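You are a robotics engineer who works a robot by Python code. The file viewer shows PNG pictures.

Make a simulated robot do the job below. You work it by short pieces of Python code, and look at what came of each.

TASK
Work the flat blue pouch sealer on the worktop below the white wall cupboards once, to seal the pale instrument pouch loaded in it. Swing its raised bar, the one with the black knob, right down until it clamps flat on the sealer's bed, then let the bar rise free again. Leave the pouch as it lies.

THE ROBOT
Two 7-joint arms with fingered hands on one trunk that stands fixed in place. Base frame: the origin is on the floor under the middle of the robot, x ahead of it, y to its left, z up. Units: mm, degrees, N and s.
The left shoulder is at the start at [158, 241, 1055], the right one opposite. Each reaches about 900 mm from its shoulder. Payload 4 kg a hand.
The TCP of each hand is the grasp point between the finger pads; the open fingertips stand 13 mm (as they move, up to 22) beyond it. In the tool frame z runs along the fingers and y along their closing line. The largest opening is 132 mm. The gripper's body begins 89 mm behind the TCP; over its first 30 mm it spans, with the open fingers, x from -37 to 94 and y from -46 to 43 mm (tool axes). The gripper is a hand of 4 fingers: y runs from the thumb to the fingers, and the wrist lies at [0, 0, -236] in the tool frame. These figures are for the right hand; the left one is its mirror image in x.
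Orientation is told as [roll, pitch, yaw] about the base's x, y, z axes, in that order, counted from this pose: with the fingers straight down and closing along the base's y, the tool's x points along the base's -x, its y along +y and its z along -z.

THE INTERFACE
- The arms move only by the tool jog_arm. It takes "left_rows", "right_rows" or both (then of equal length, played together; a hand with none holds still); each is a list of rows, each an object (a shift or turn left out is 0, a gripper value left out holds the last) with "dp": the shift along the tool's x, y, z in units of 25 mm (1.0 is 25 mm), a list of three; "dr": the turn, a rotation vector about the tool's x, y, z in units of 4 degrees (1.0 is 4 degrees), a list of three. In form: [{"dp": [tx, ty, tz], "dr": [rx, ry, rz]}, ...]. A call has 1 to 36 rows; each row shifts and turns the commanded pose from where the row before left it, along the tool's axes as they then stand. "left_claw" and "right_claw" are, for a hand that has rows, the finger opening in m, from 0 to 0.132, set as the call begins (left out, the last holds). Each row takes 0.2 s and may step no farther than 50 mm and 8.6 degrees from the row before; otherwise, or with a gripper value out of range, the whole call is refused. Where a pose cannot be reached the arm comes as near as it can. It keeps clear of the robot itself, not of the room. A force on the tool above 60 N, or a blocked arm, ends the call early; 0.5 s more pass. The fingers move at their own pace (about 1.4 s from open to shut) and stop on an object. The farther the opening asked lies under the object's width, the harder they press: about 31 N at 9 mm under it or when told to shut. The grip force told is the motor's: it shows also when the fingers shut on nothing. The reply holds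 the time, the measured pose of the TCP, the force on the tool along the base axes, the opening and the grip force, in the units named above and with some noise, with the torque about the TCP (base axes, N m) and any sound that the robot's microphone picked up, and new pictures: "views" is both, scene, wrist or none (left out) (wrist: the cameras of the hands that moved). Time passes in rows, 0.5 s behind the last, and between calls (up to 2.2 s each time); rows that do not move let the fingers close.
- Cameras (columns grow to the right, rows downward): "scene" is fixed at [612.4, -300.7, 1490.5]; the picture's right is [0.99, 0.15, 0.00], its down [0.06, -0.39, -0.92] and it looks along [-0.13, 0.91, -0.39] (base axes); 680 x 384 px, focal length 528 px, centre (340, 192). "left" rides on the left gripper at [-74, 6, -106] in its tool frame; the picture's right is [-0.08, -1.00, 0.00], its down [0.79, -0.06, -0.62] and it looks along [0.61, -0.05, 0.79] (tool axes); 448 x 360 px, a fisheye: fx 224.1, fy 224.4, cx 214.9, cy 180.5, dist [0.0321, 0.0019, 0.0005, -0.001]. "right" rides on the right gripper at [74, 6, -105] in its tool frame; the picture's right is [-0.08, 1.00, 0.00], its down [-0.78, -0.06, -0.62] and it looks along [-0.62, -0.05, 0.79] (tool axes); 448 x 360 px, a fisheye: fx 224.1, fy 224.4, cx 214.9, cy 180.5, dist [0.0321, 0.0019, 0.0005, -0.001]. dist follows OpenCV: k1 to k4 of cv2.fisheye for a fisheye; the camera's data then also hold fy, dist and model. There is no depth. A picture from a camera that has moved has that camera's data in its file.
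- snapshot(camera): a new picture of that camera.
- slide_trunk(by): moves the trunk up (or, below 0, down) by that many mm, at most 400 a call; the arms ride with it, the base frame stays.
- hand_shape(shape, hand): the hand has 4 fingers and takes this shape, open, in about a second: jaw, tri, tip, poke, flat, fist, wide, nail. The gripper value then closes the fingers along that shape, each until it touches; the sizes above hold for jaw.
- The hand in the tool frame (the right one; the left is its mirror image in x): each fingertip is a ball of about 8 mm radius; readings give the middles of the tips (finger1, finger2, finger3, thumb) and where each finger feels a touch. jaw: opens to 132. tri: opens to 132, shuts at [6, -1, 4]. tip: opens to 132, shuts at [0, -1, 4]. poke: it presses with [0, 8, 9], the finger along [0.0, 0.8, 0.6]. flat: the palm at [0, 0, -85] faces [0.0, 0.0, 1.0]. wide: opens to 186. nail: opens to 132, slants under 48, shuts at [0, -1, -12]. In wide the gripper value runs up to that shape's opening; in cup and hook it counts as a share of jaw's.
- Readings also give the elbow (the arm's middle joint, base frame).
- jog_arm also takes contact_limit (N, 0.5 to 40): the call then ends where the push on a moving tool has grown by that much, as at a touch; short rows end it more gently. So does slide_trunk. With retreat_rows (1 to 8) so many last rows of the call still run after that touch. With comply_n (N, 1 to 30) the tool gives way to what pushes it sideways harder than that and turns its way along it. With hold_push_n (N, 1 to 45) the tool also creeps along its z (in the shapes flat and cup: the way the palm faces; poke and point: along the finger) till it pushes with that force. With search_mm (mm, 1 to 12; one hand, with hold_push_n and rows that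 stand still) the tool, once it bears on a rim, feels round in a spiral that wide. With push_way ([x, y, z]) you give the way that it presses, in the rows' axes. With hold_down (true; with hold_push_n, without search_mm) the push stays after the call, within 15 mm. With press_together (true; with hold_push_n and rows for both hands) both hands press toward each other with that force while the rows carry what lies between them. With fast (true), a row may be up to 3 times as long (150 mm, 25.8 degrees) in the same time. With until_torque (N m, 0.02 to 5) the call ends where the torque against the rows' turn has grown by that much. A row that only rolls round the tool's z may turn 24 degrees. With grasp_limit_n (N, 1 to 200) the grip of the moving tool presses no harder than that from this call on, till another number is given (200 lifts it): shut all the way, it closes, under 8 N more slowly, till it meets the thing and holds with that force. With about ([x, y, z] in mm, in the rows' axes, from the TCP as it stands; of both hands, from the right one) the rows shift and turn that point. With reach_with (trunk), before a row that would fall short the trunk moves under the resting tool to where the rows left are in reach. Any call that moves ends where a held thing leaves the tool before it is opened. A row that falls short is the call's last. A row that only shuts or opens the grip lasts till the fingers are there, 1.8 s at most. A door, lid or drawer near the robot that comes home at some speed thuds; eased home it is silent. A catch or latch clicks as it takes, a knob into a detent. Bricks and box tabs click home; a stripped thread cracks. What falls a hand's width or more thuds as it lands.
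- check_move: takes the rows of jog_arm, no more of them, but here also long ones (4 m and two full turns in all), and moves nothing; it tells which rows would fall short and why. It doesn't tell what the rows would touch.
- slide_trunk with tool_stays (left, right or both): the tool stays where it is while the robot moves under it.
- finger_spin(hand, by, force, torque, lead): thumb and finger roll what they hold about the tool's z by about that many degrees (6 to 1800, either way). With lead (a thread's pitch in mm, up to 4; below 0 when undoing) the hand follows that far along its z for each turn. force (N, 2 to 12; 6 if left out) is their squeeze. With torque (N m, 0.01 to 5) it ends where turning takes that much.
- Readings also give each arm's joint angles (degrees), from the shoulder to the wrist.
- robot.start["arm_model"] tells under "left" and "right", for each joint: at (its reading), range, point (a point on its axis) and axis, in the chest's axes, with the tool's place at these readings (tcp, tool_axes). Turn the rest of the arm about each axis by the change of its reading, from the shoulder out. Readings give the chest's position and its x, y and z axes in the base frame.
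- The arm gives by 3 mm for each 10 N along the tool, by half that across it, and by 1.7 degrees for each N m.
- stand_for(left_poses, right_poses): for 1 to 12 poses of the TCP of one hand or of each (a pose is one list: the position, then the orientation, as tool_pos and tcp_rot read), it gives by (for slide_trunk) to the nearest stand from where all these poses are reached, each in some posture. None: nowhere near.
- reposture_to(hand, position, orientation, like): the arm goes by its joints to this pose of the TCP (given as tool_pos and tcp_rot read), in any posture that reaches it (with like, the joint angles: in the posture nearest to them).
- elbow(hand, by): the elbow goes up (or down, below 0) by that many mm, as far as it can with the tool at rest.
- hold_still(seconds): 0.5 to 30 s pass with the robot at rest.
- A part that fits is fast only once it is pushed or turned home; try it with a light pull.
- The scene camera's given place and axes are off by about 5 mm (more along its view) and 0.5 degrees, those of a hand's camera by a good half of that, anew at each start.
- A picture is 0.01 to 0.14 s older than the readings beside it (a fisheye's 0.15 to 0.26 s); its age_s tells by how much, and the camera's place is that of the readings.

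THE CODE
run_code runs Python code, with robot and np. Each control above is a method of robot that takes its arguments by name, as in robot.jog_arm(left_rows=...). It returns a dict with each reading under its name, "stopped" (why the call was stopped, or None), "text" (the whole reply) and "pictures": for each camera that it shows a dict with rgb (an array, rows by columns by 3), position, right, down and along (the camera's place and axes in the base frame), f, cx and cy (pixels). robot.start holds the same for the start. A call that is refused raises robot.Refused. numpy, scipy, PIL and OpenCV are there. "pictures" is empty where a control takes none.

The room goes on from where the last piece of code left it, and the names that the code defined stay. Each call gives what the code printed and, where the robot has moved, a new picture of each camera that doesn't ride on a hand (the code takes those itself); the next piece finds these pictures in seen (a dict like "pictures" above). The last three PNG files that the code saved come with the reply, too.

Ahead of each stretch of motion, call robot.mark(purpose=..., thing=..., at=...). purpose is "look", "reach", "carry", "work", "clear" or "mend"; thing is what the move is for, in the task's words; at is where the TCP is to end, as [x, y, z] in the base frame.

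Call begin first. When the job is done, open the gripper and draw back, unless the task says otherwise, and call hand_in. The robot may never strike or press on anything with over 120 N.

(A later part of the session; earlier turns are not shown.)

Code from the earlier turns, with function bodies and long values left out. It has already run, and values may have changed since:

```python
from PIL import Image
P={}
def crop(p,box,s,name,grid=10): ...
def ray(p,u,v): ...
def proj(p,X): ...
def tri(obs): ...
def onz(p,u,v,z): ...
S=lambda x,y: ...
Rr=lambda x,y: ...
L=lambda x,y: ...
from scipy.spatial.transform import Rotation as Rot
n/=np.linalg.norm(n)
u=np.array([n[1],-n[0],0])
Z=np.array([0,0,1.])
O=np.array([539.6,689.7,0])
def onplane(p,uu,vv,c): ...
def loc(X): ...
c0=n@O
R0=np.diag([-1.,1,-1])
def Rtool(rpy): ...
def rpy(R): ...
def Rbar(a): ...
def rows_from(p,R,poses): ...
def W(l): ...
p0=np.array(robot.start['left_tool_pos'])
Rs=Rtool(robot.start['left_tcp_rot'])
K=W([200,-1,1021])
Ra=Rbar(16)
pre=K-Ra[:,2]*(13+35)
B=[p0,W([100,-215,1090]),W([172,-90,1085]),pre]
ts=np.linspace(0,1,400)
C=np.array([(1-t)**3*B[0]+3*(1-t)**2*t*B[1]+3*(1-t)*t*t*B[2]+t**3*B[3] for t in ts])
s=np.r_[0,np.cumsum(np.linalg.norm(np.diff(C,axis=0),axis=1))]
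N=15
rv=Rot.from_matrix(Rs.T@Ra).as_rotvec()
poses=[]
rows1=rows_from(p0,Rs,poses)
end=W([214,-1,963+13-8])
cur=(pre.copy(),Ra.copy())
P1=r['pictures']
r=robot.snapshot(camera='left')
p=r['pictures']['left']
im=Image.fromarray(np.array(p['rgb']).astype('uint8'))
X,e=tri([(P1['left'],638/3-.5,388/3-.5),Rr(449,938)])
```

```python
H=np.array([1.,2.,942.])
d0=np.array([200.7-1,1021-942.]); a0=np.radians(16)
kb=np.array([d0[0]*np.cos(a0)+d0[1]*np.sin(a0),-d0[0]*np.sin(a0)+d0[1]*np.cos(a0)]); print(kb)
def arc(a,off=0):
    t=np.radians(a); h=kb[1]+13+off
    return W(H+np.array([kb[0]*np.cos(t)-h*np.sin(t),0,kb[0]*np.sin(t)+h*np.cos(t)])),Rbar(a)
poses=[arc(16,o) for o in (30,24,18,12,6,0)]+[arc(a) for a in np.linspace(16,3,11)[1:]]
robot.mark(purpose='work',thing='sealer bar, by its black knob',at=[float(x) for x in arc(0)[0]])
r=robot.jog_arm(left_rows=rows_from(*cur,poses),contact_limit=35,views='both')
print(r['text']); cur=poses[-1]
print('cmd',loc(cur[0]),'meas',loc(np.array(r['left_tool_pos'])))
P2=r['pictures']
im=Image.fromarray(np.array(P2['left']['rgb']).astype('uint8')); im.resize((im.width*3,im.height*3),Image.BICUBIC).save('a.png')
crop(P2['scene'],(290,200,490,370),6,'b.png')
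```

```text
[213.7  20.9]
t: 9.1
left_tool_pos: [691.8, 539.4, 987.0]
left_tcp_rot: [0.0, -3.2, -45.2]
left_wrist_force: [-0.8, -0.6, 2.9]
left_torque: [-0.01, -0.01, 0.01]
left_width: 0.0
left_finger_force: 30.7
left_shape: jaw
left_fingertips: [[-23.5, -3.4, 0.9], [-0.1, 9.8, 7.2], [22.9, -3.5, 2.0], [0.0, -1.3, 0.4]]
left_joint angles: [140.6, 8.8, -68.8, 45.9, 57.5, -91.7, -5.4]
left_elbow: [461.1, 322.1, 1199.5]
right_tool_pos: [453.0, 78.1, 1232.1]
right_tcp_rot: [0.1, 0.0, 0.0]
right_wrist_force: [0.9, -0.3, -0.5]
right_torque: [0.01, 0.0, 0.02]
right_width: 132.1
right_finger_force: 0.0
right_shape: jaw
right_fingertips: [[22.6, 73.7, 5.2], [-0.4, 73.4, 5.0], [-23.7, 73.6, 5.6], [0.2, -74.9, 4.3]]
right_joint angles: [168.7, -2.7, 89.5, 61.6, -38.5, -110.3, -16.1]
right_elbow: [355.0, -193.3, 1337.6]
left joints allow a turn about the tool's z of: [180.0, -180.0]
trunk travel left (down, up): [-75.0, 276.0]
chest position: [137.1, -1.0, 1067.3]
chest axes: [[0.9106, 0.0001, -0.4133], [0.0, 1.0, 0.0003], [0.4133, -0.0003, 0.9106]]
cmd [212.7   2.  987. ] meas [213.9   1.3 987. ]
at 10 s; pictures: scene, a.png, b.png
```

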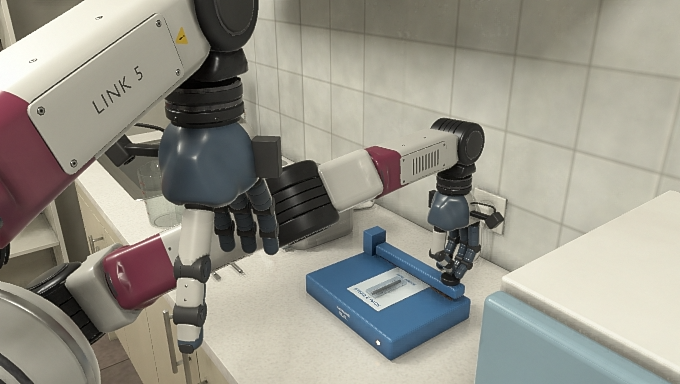

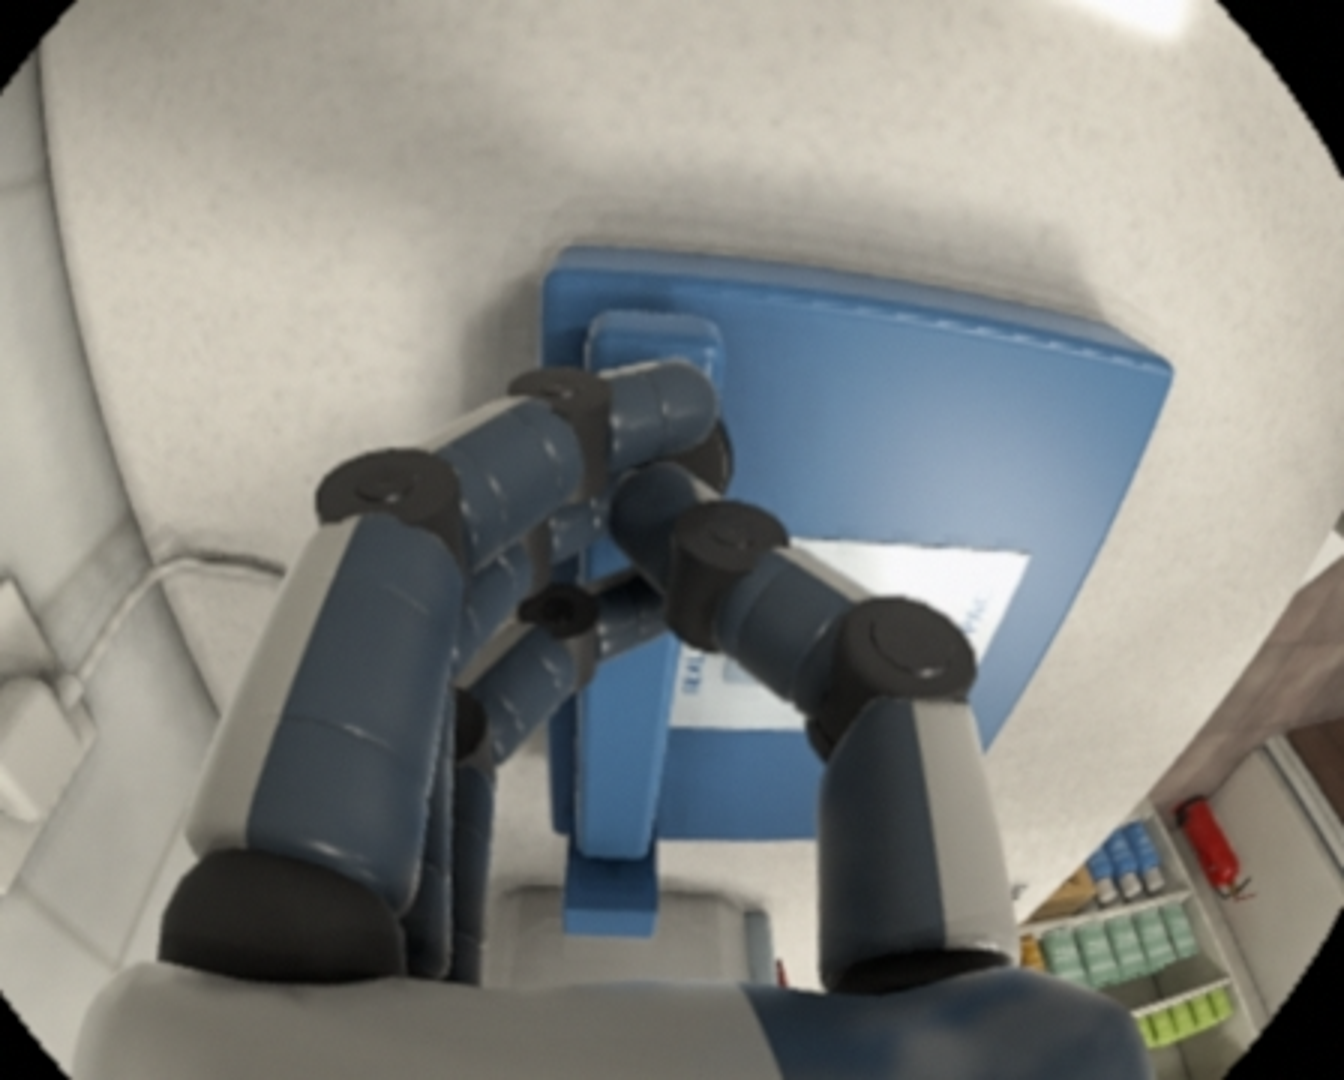

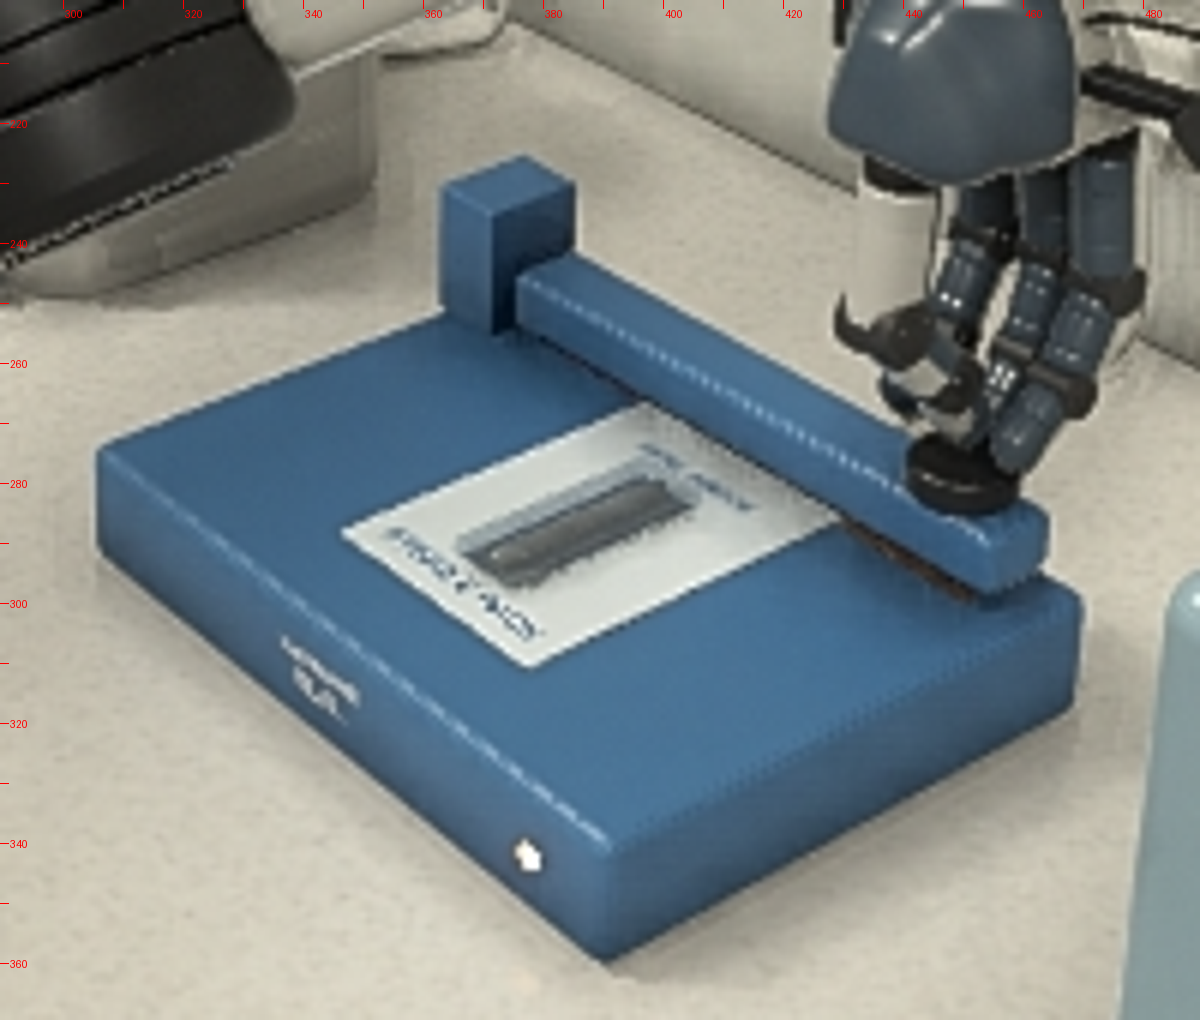

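```python
poses=[arc(2.3),arc(1.6)]+[arc(1.6)]*7
r=robot.jog_arm(left_rows=rows_from(*cur,poses),hold_push_n=12,views='both')
print(r['text'])
print('meas',loc(np.array(r['left_tool_pos'])))
P3=r['pictures']
im=Image.fromarray(np.array(P3['left']['rgb']).astype('uint8')); im.resize((im.width*3,im.height*3),Image.BICUBIC).save('a.png')
crop(P3['scene'],(290,200,490,370),6,'b.png')
```

```text
t: 14.2
left_tool_pos: [692.2, 540.1, 985.6]
left_tcp_rot: [0.5, -1.5, -45.2]
left_wrist_force: [-1.8, 1.4, 13.4]
left_mean force: [-1.83, 1.19, 12.46]
left_torque: [0.1, -0.07, 0.01]
left_width: 0.0
left_finger_force: 31.4
left_shape: jaw
left_fingertips: [[-22.9, -4.2, 0.8], [0.2, 11.0, 6.4], [22.9, -4.8, 0.9], [0.1, 1.4, -0.1]]
left_joint angles: [140.0, 8.3, -69.1, 45.5, 56.7, -91.4, -4.6]
left_elbow: [463.5, 317.8, 1193.5]
right_tool_pos: [451.7, 76.4, 1231.3]
right_tcp_rot: [0.2, -0.1, 0.0]
right_wrist_force: [-0.5, 0.3, 0.1]
right_mean force: [0.09, -0.01, -0.07]
right_torque: [-0.02, -0.02, -0.03]
right_width: 132.1
right_finger_force: 0.0
right_shape: jaw
right_fingertips: [[22.6, 73.7, 5.2], [-0.4, 73.4, 5.0], [-23.7, 73.6, 5.6], [0.2, -74.9, 4.3]]
right_joint angles: [168.6, -2.7, 89.5, 61.6, -38.5, -110.3, -16.1]
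right_elbow: [357.6, -194.2, 1334.8]
left joints allow a turn about the tool's z of: [180.0, -180.0]
trunk travel left (down, up): [-75.0, 276.0]
chest position: [136.5, -0.5, 1067.5]
chest axes: [[0.9111, 0.0003, -0.4122], [0.0, 1.0, 0.0007], [0.4122, -0.0007, 0.9111]]
meas [213.7   2.1 985.6]
at 15 s; pictures: scene, a.png, b.png
```

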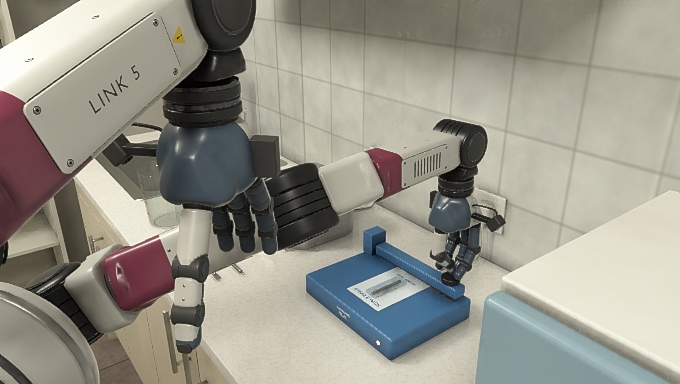

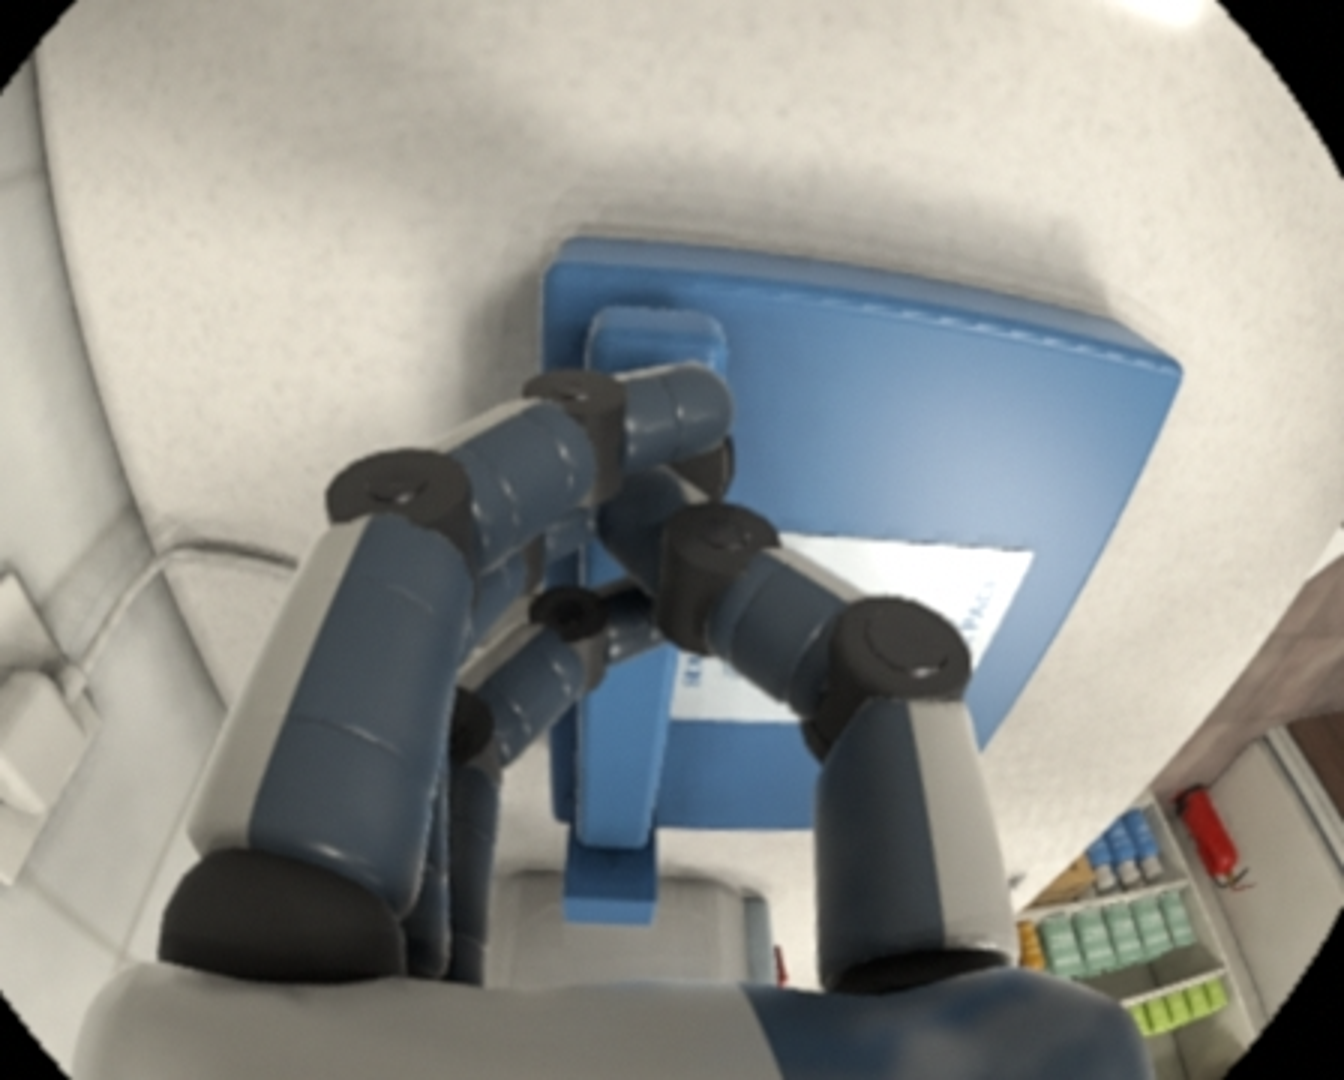

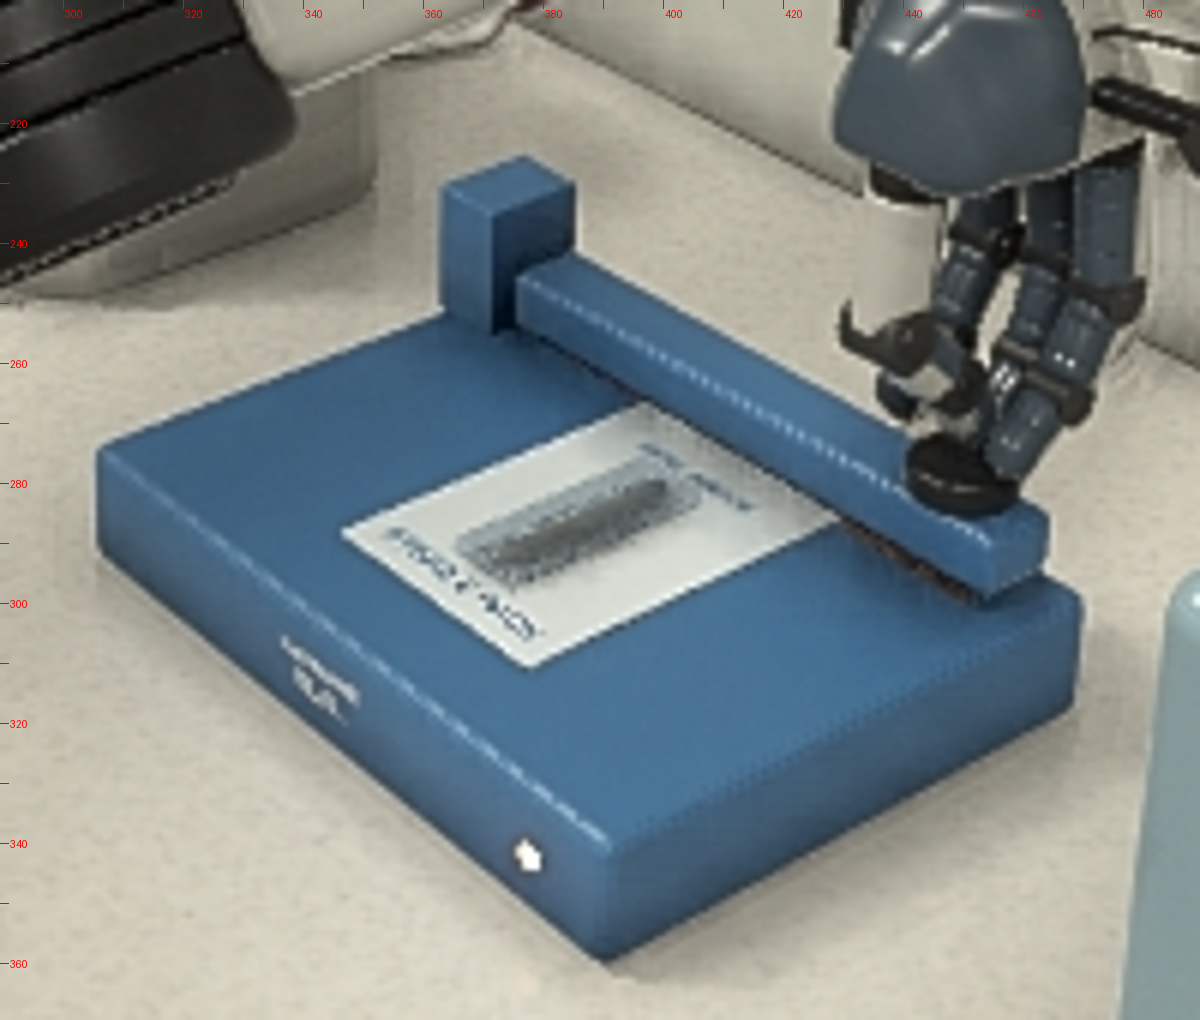

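```python
for k,o,dn in [('top front @post',S(517,277),-12),('bot front @post',S(517,324),-12),('top front end',S(989,546),-12),('bot front end',S(986,598),-12),('top back @post',S(575,251),12),('top back end',S(1047,515),12),('knob top',S(962,460),0)]:
    print(k,loc(onplane(*o,c0+dn)))
```

```text
top front @post [ 19.6 -12.  953.6]
bot front @post [ 20.3 -12.  935.2]
top front end [236.  -12.  959.2]
bot front end [236.9 -12.  941.3]
top back @post [ 22.5  12.  957.3]
top back end [237.1  12.  961.2]
knob top [212.8   0.  972.7]
at 15 s; pictures: none, as the robot has not moved
```

```python
ims=[np.array(robot.snapshot(camera='scene')['pictures']['scene']['rgb']).astype(float) for i in range(6)]
m=np.mean(ims,axis=0)
q=dict(P3['scene']); q['rgb']=np.clip(255*(m/255)**0.6,0,255)
crop(q,(360,232,475,312),11,'a.png')
q=dict(P['scene']); q['rgb']=np.clip(255*(np.array(q['rgb'])/255)**0.6,0,255)
crop(q,(360,232,475,312),11,'b.png')
pr=robot.snapshot(camera='right')['pictures']['right']
crop(pr,(368,90,448,190),11,'c.png')
```

```text
at 21 s; pictures: a.png, b.png, c.png
```

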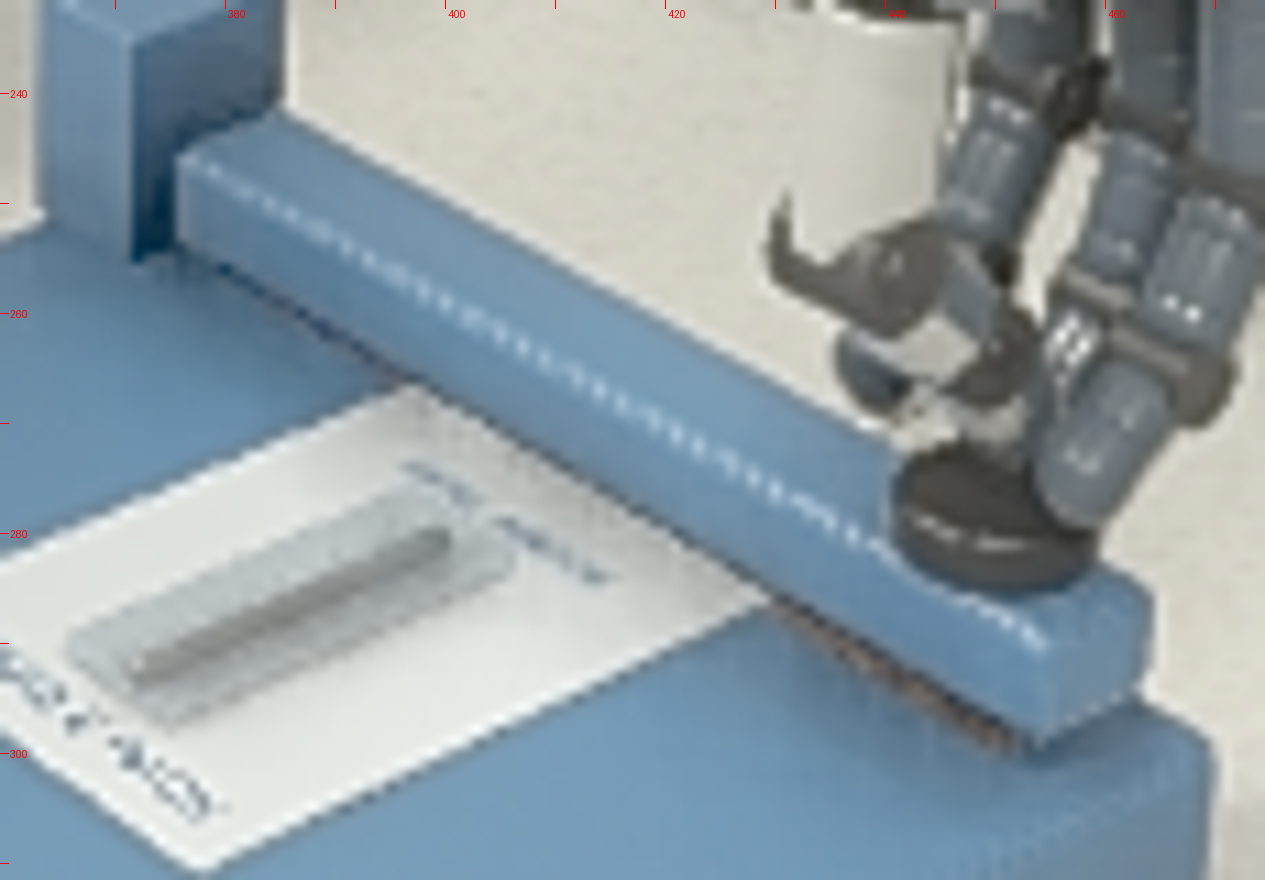

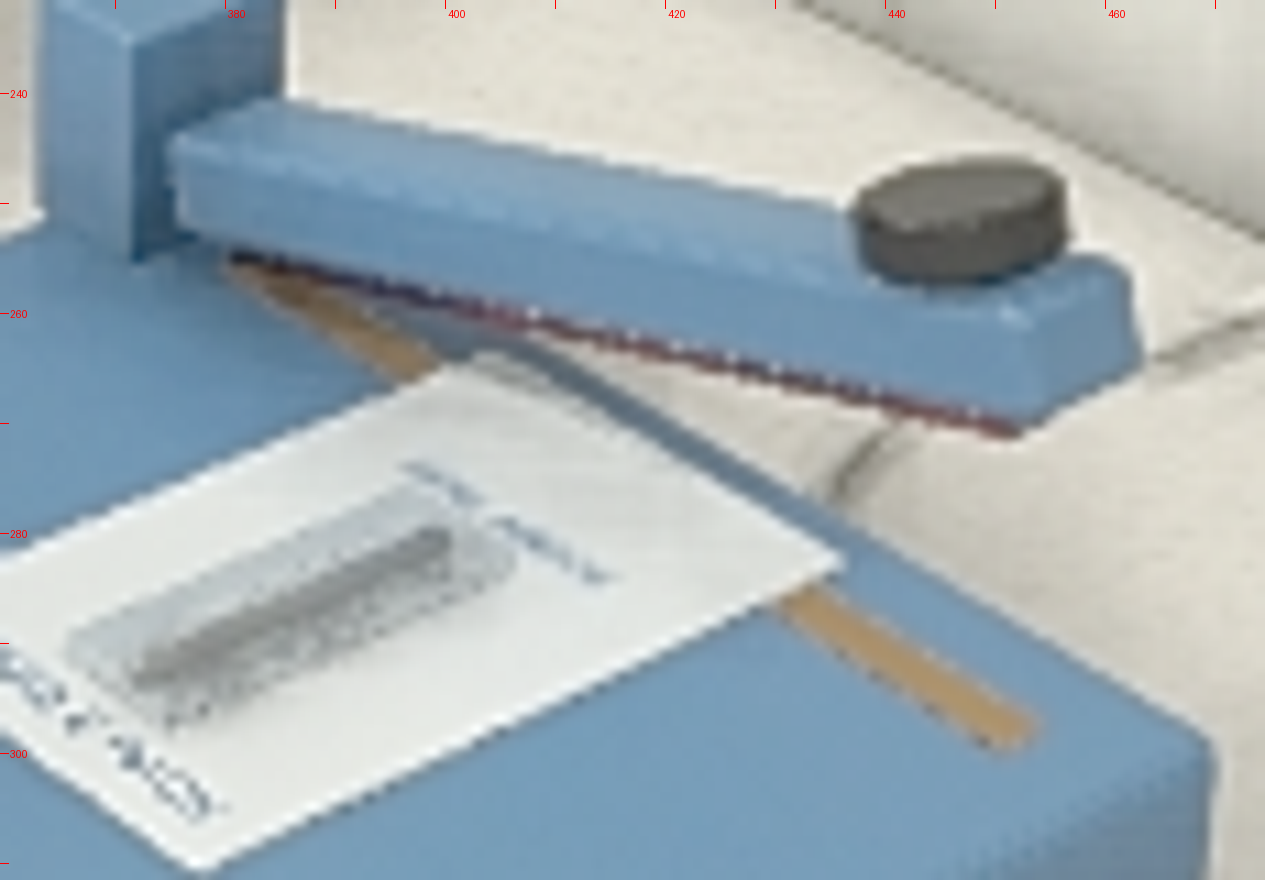

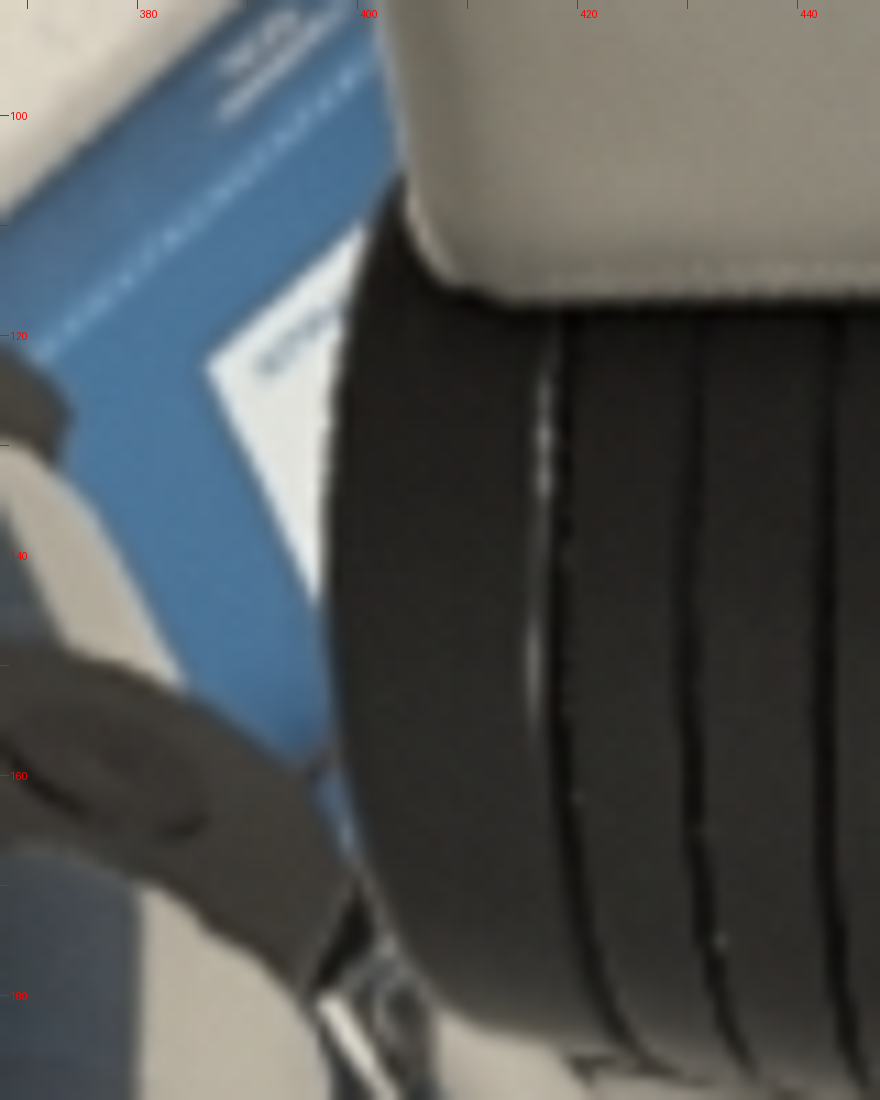

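```python
cur=arc(1.6)
poses=[arc(a) for a in (2.5,4,6,8.5,11,13.5,15.5,17)]+[arc(17,10),arc(17,22),arc(17,32)]
robot.mark(purpose='clear',thing='sealer bar, let it rise free',at=[float(x) for x in poses[-1][0]])
r=robot.jog_arm(left_rows=rows_from(*cur,poses))
print(r['stopped'],r['left_wrist_force'],loc(np.array(r['left_tool_pos'])),loc(poses[-1][0]))
print([l for l in r['text'].split('\n') if 'sound' in l or 'heard' in l])
cur=poses[-1]
if r['stopped'] is None and np.linalg.norm(r['left_wrist_force'])<3:
    g=W([115,-190,1125]); Rg=Rtool([0,-5,-20])
    c1=cur[0]+np.array([0,0,30.])-40*n
    rv=Rot.from_matrix(cur[1].T@Rg).as_rotvec(); N=11; poses=[]
    for i in range(1,N+1):
        f=0.5-0.5*np.cos(np.pi*i/N)
        poses.append(((1-f)**2*cur[0]+2*f*(1-f)*c1+f*f*g,cur[1]@Rot.from_rotvec(rv*f).as_matrix()))
    robot.mark(purpose='clear',thing='pouch sealer',at=[float(x) for x in g])
    r=robot.jog_arm(left_rows=rows_from(*cur,poses),left_claw=0.132,views='both')
    print(r['text']); cur=poses[-1]
    P4=r['pictures']
    im=Image.fromarray(np.array(P4['left']['rgb']).astype('uint8')); im.resize((im.width*2,im.height*2),Image.BICUBIC).save('a.png')
    crop(P4['scene'],(290,200,490,370),6,'b.png')
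```

```text
None [-0.6, -0.5, -0.7] [ 187.3    2.9 1066.3] [ 186.1    2.  1067.5]
[]
t: 27.7
left_tool_pos: [487.3, 472.3, 1121.7]
left_tcp_rot: [0.3, -5.0, -19.9]
left_wrist_force: [0.2, 0.4, -0.2]
left_torque: [-0.01, 0.0, 0.01]
left_width: 132.0
left_finger_force: 0.1
left_shape: jaw
left_fingertips: [[-22.6, 74.0, 5.1], [-0.3, 73.8, 5.5], [22.5, 73.6, 5.9], [-0.2, -75.8, 4.0]]
left_joint angles: [165.1, -15.7, -81.3, 94.8, 46.1, -93.0, -6.2]
left_elbow: [371.7, 177.1, 1318.1]
right_tool_pos: [454.6, 77.3, 1230.3]
right_tcp_rot: [0.1, 0.0, 0.0]
right_wrist_force: [0.1, -0.5, -1.2]
right_torque: [-0.01, 0.0, 0.0]
right_width: 132.1
right_finger_force: 0.0
right_shape: jaw
right_fingertips: [[22.6, 73.7, 5.2], [-0.4, 73.4, 5.0], [-23.7, 73.6, 5.6], [0.2, -74.9, 4.3]]
right_joint angles: [168.5, -2.7, 89.3, 61.7, -38.5, -110.1, -16.2]
right_elbow: [354.4, -196.3, 1335.0]
left joints allow a turn about the tool's z of: [170.0, 0.0]
trunk travel left (down, up): [-79.0, 273.0]
chest position: [138.6, -0.7, 1067.0]
chest axes: [[0.9113, 0.0, -0.4117], [0.0, 1.0, 0.0], [0.4117, 0.0, 0.9113]]
at 28 s; pictures: scene, a.png, b.png
```

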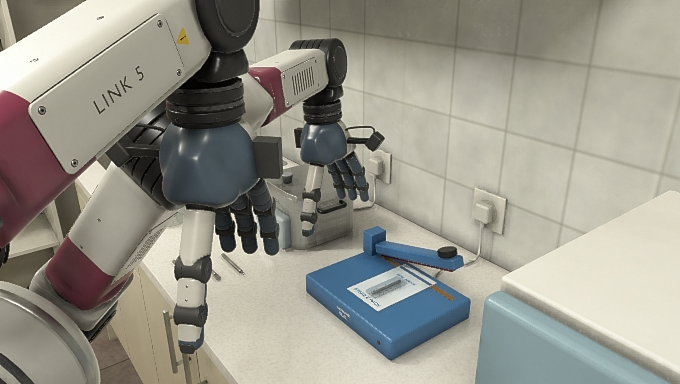

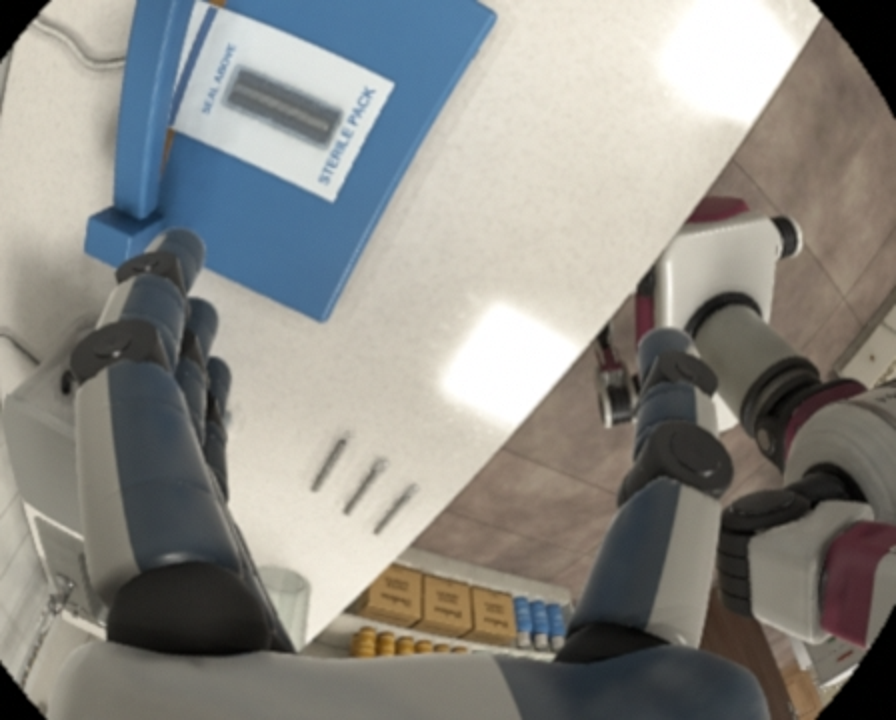

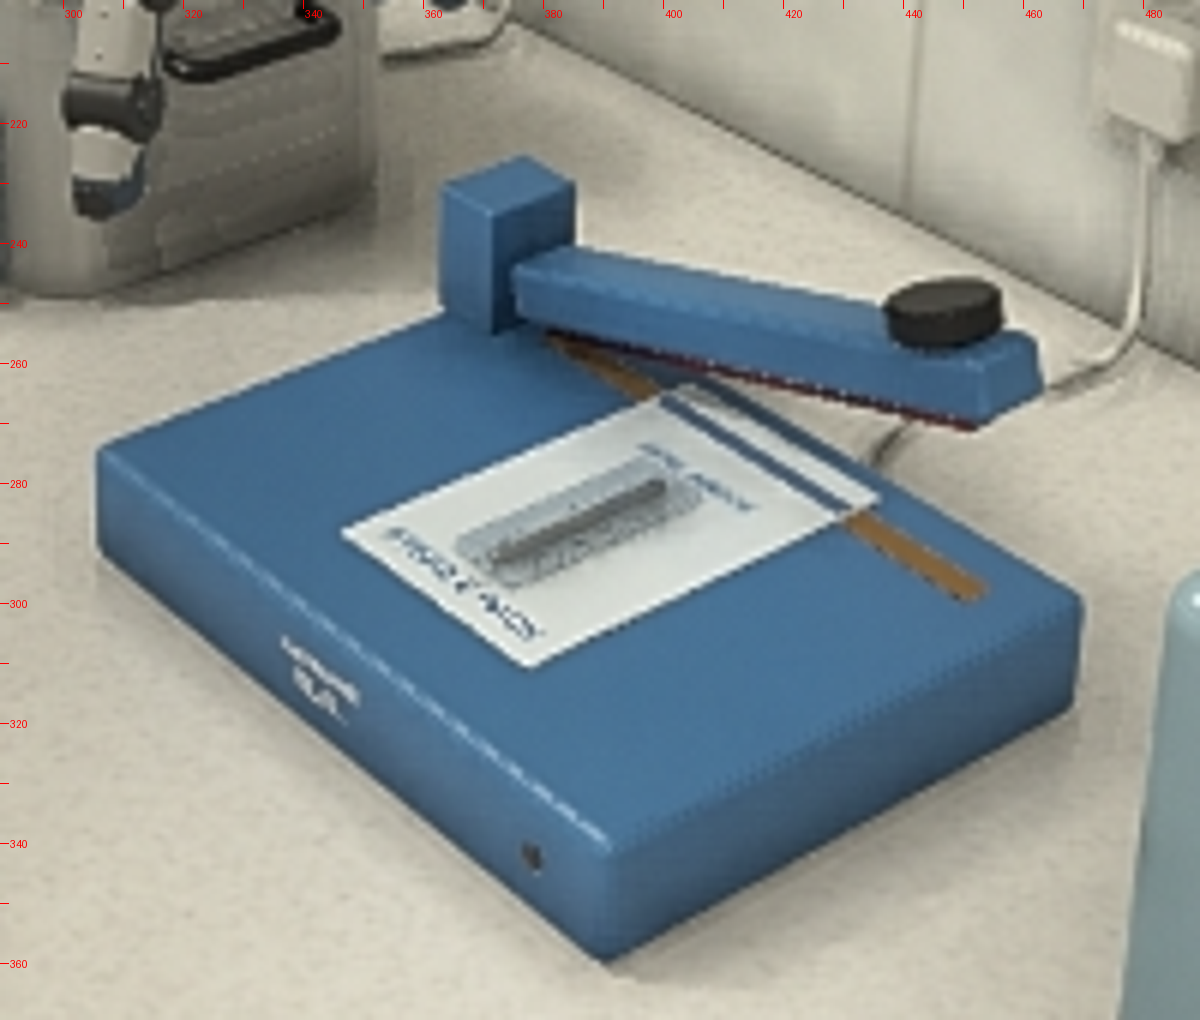

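Request:
hand_in()

```text
Handed in.
```

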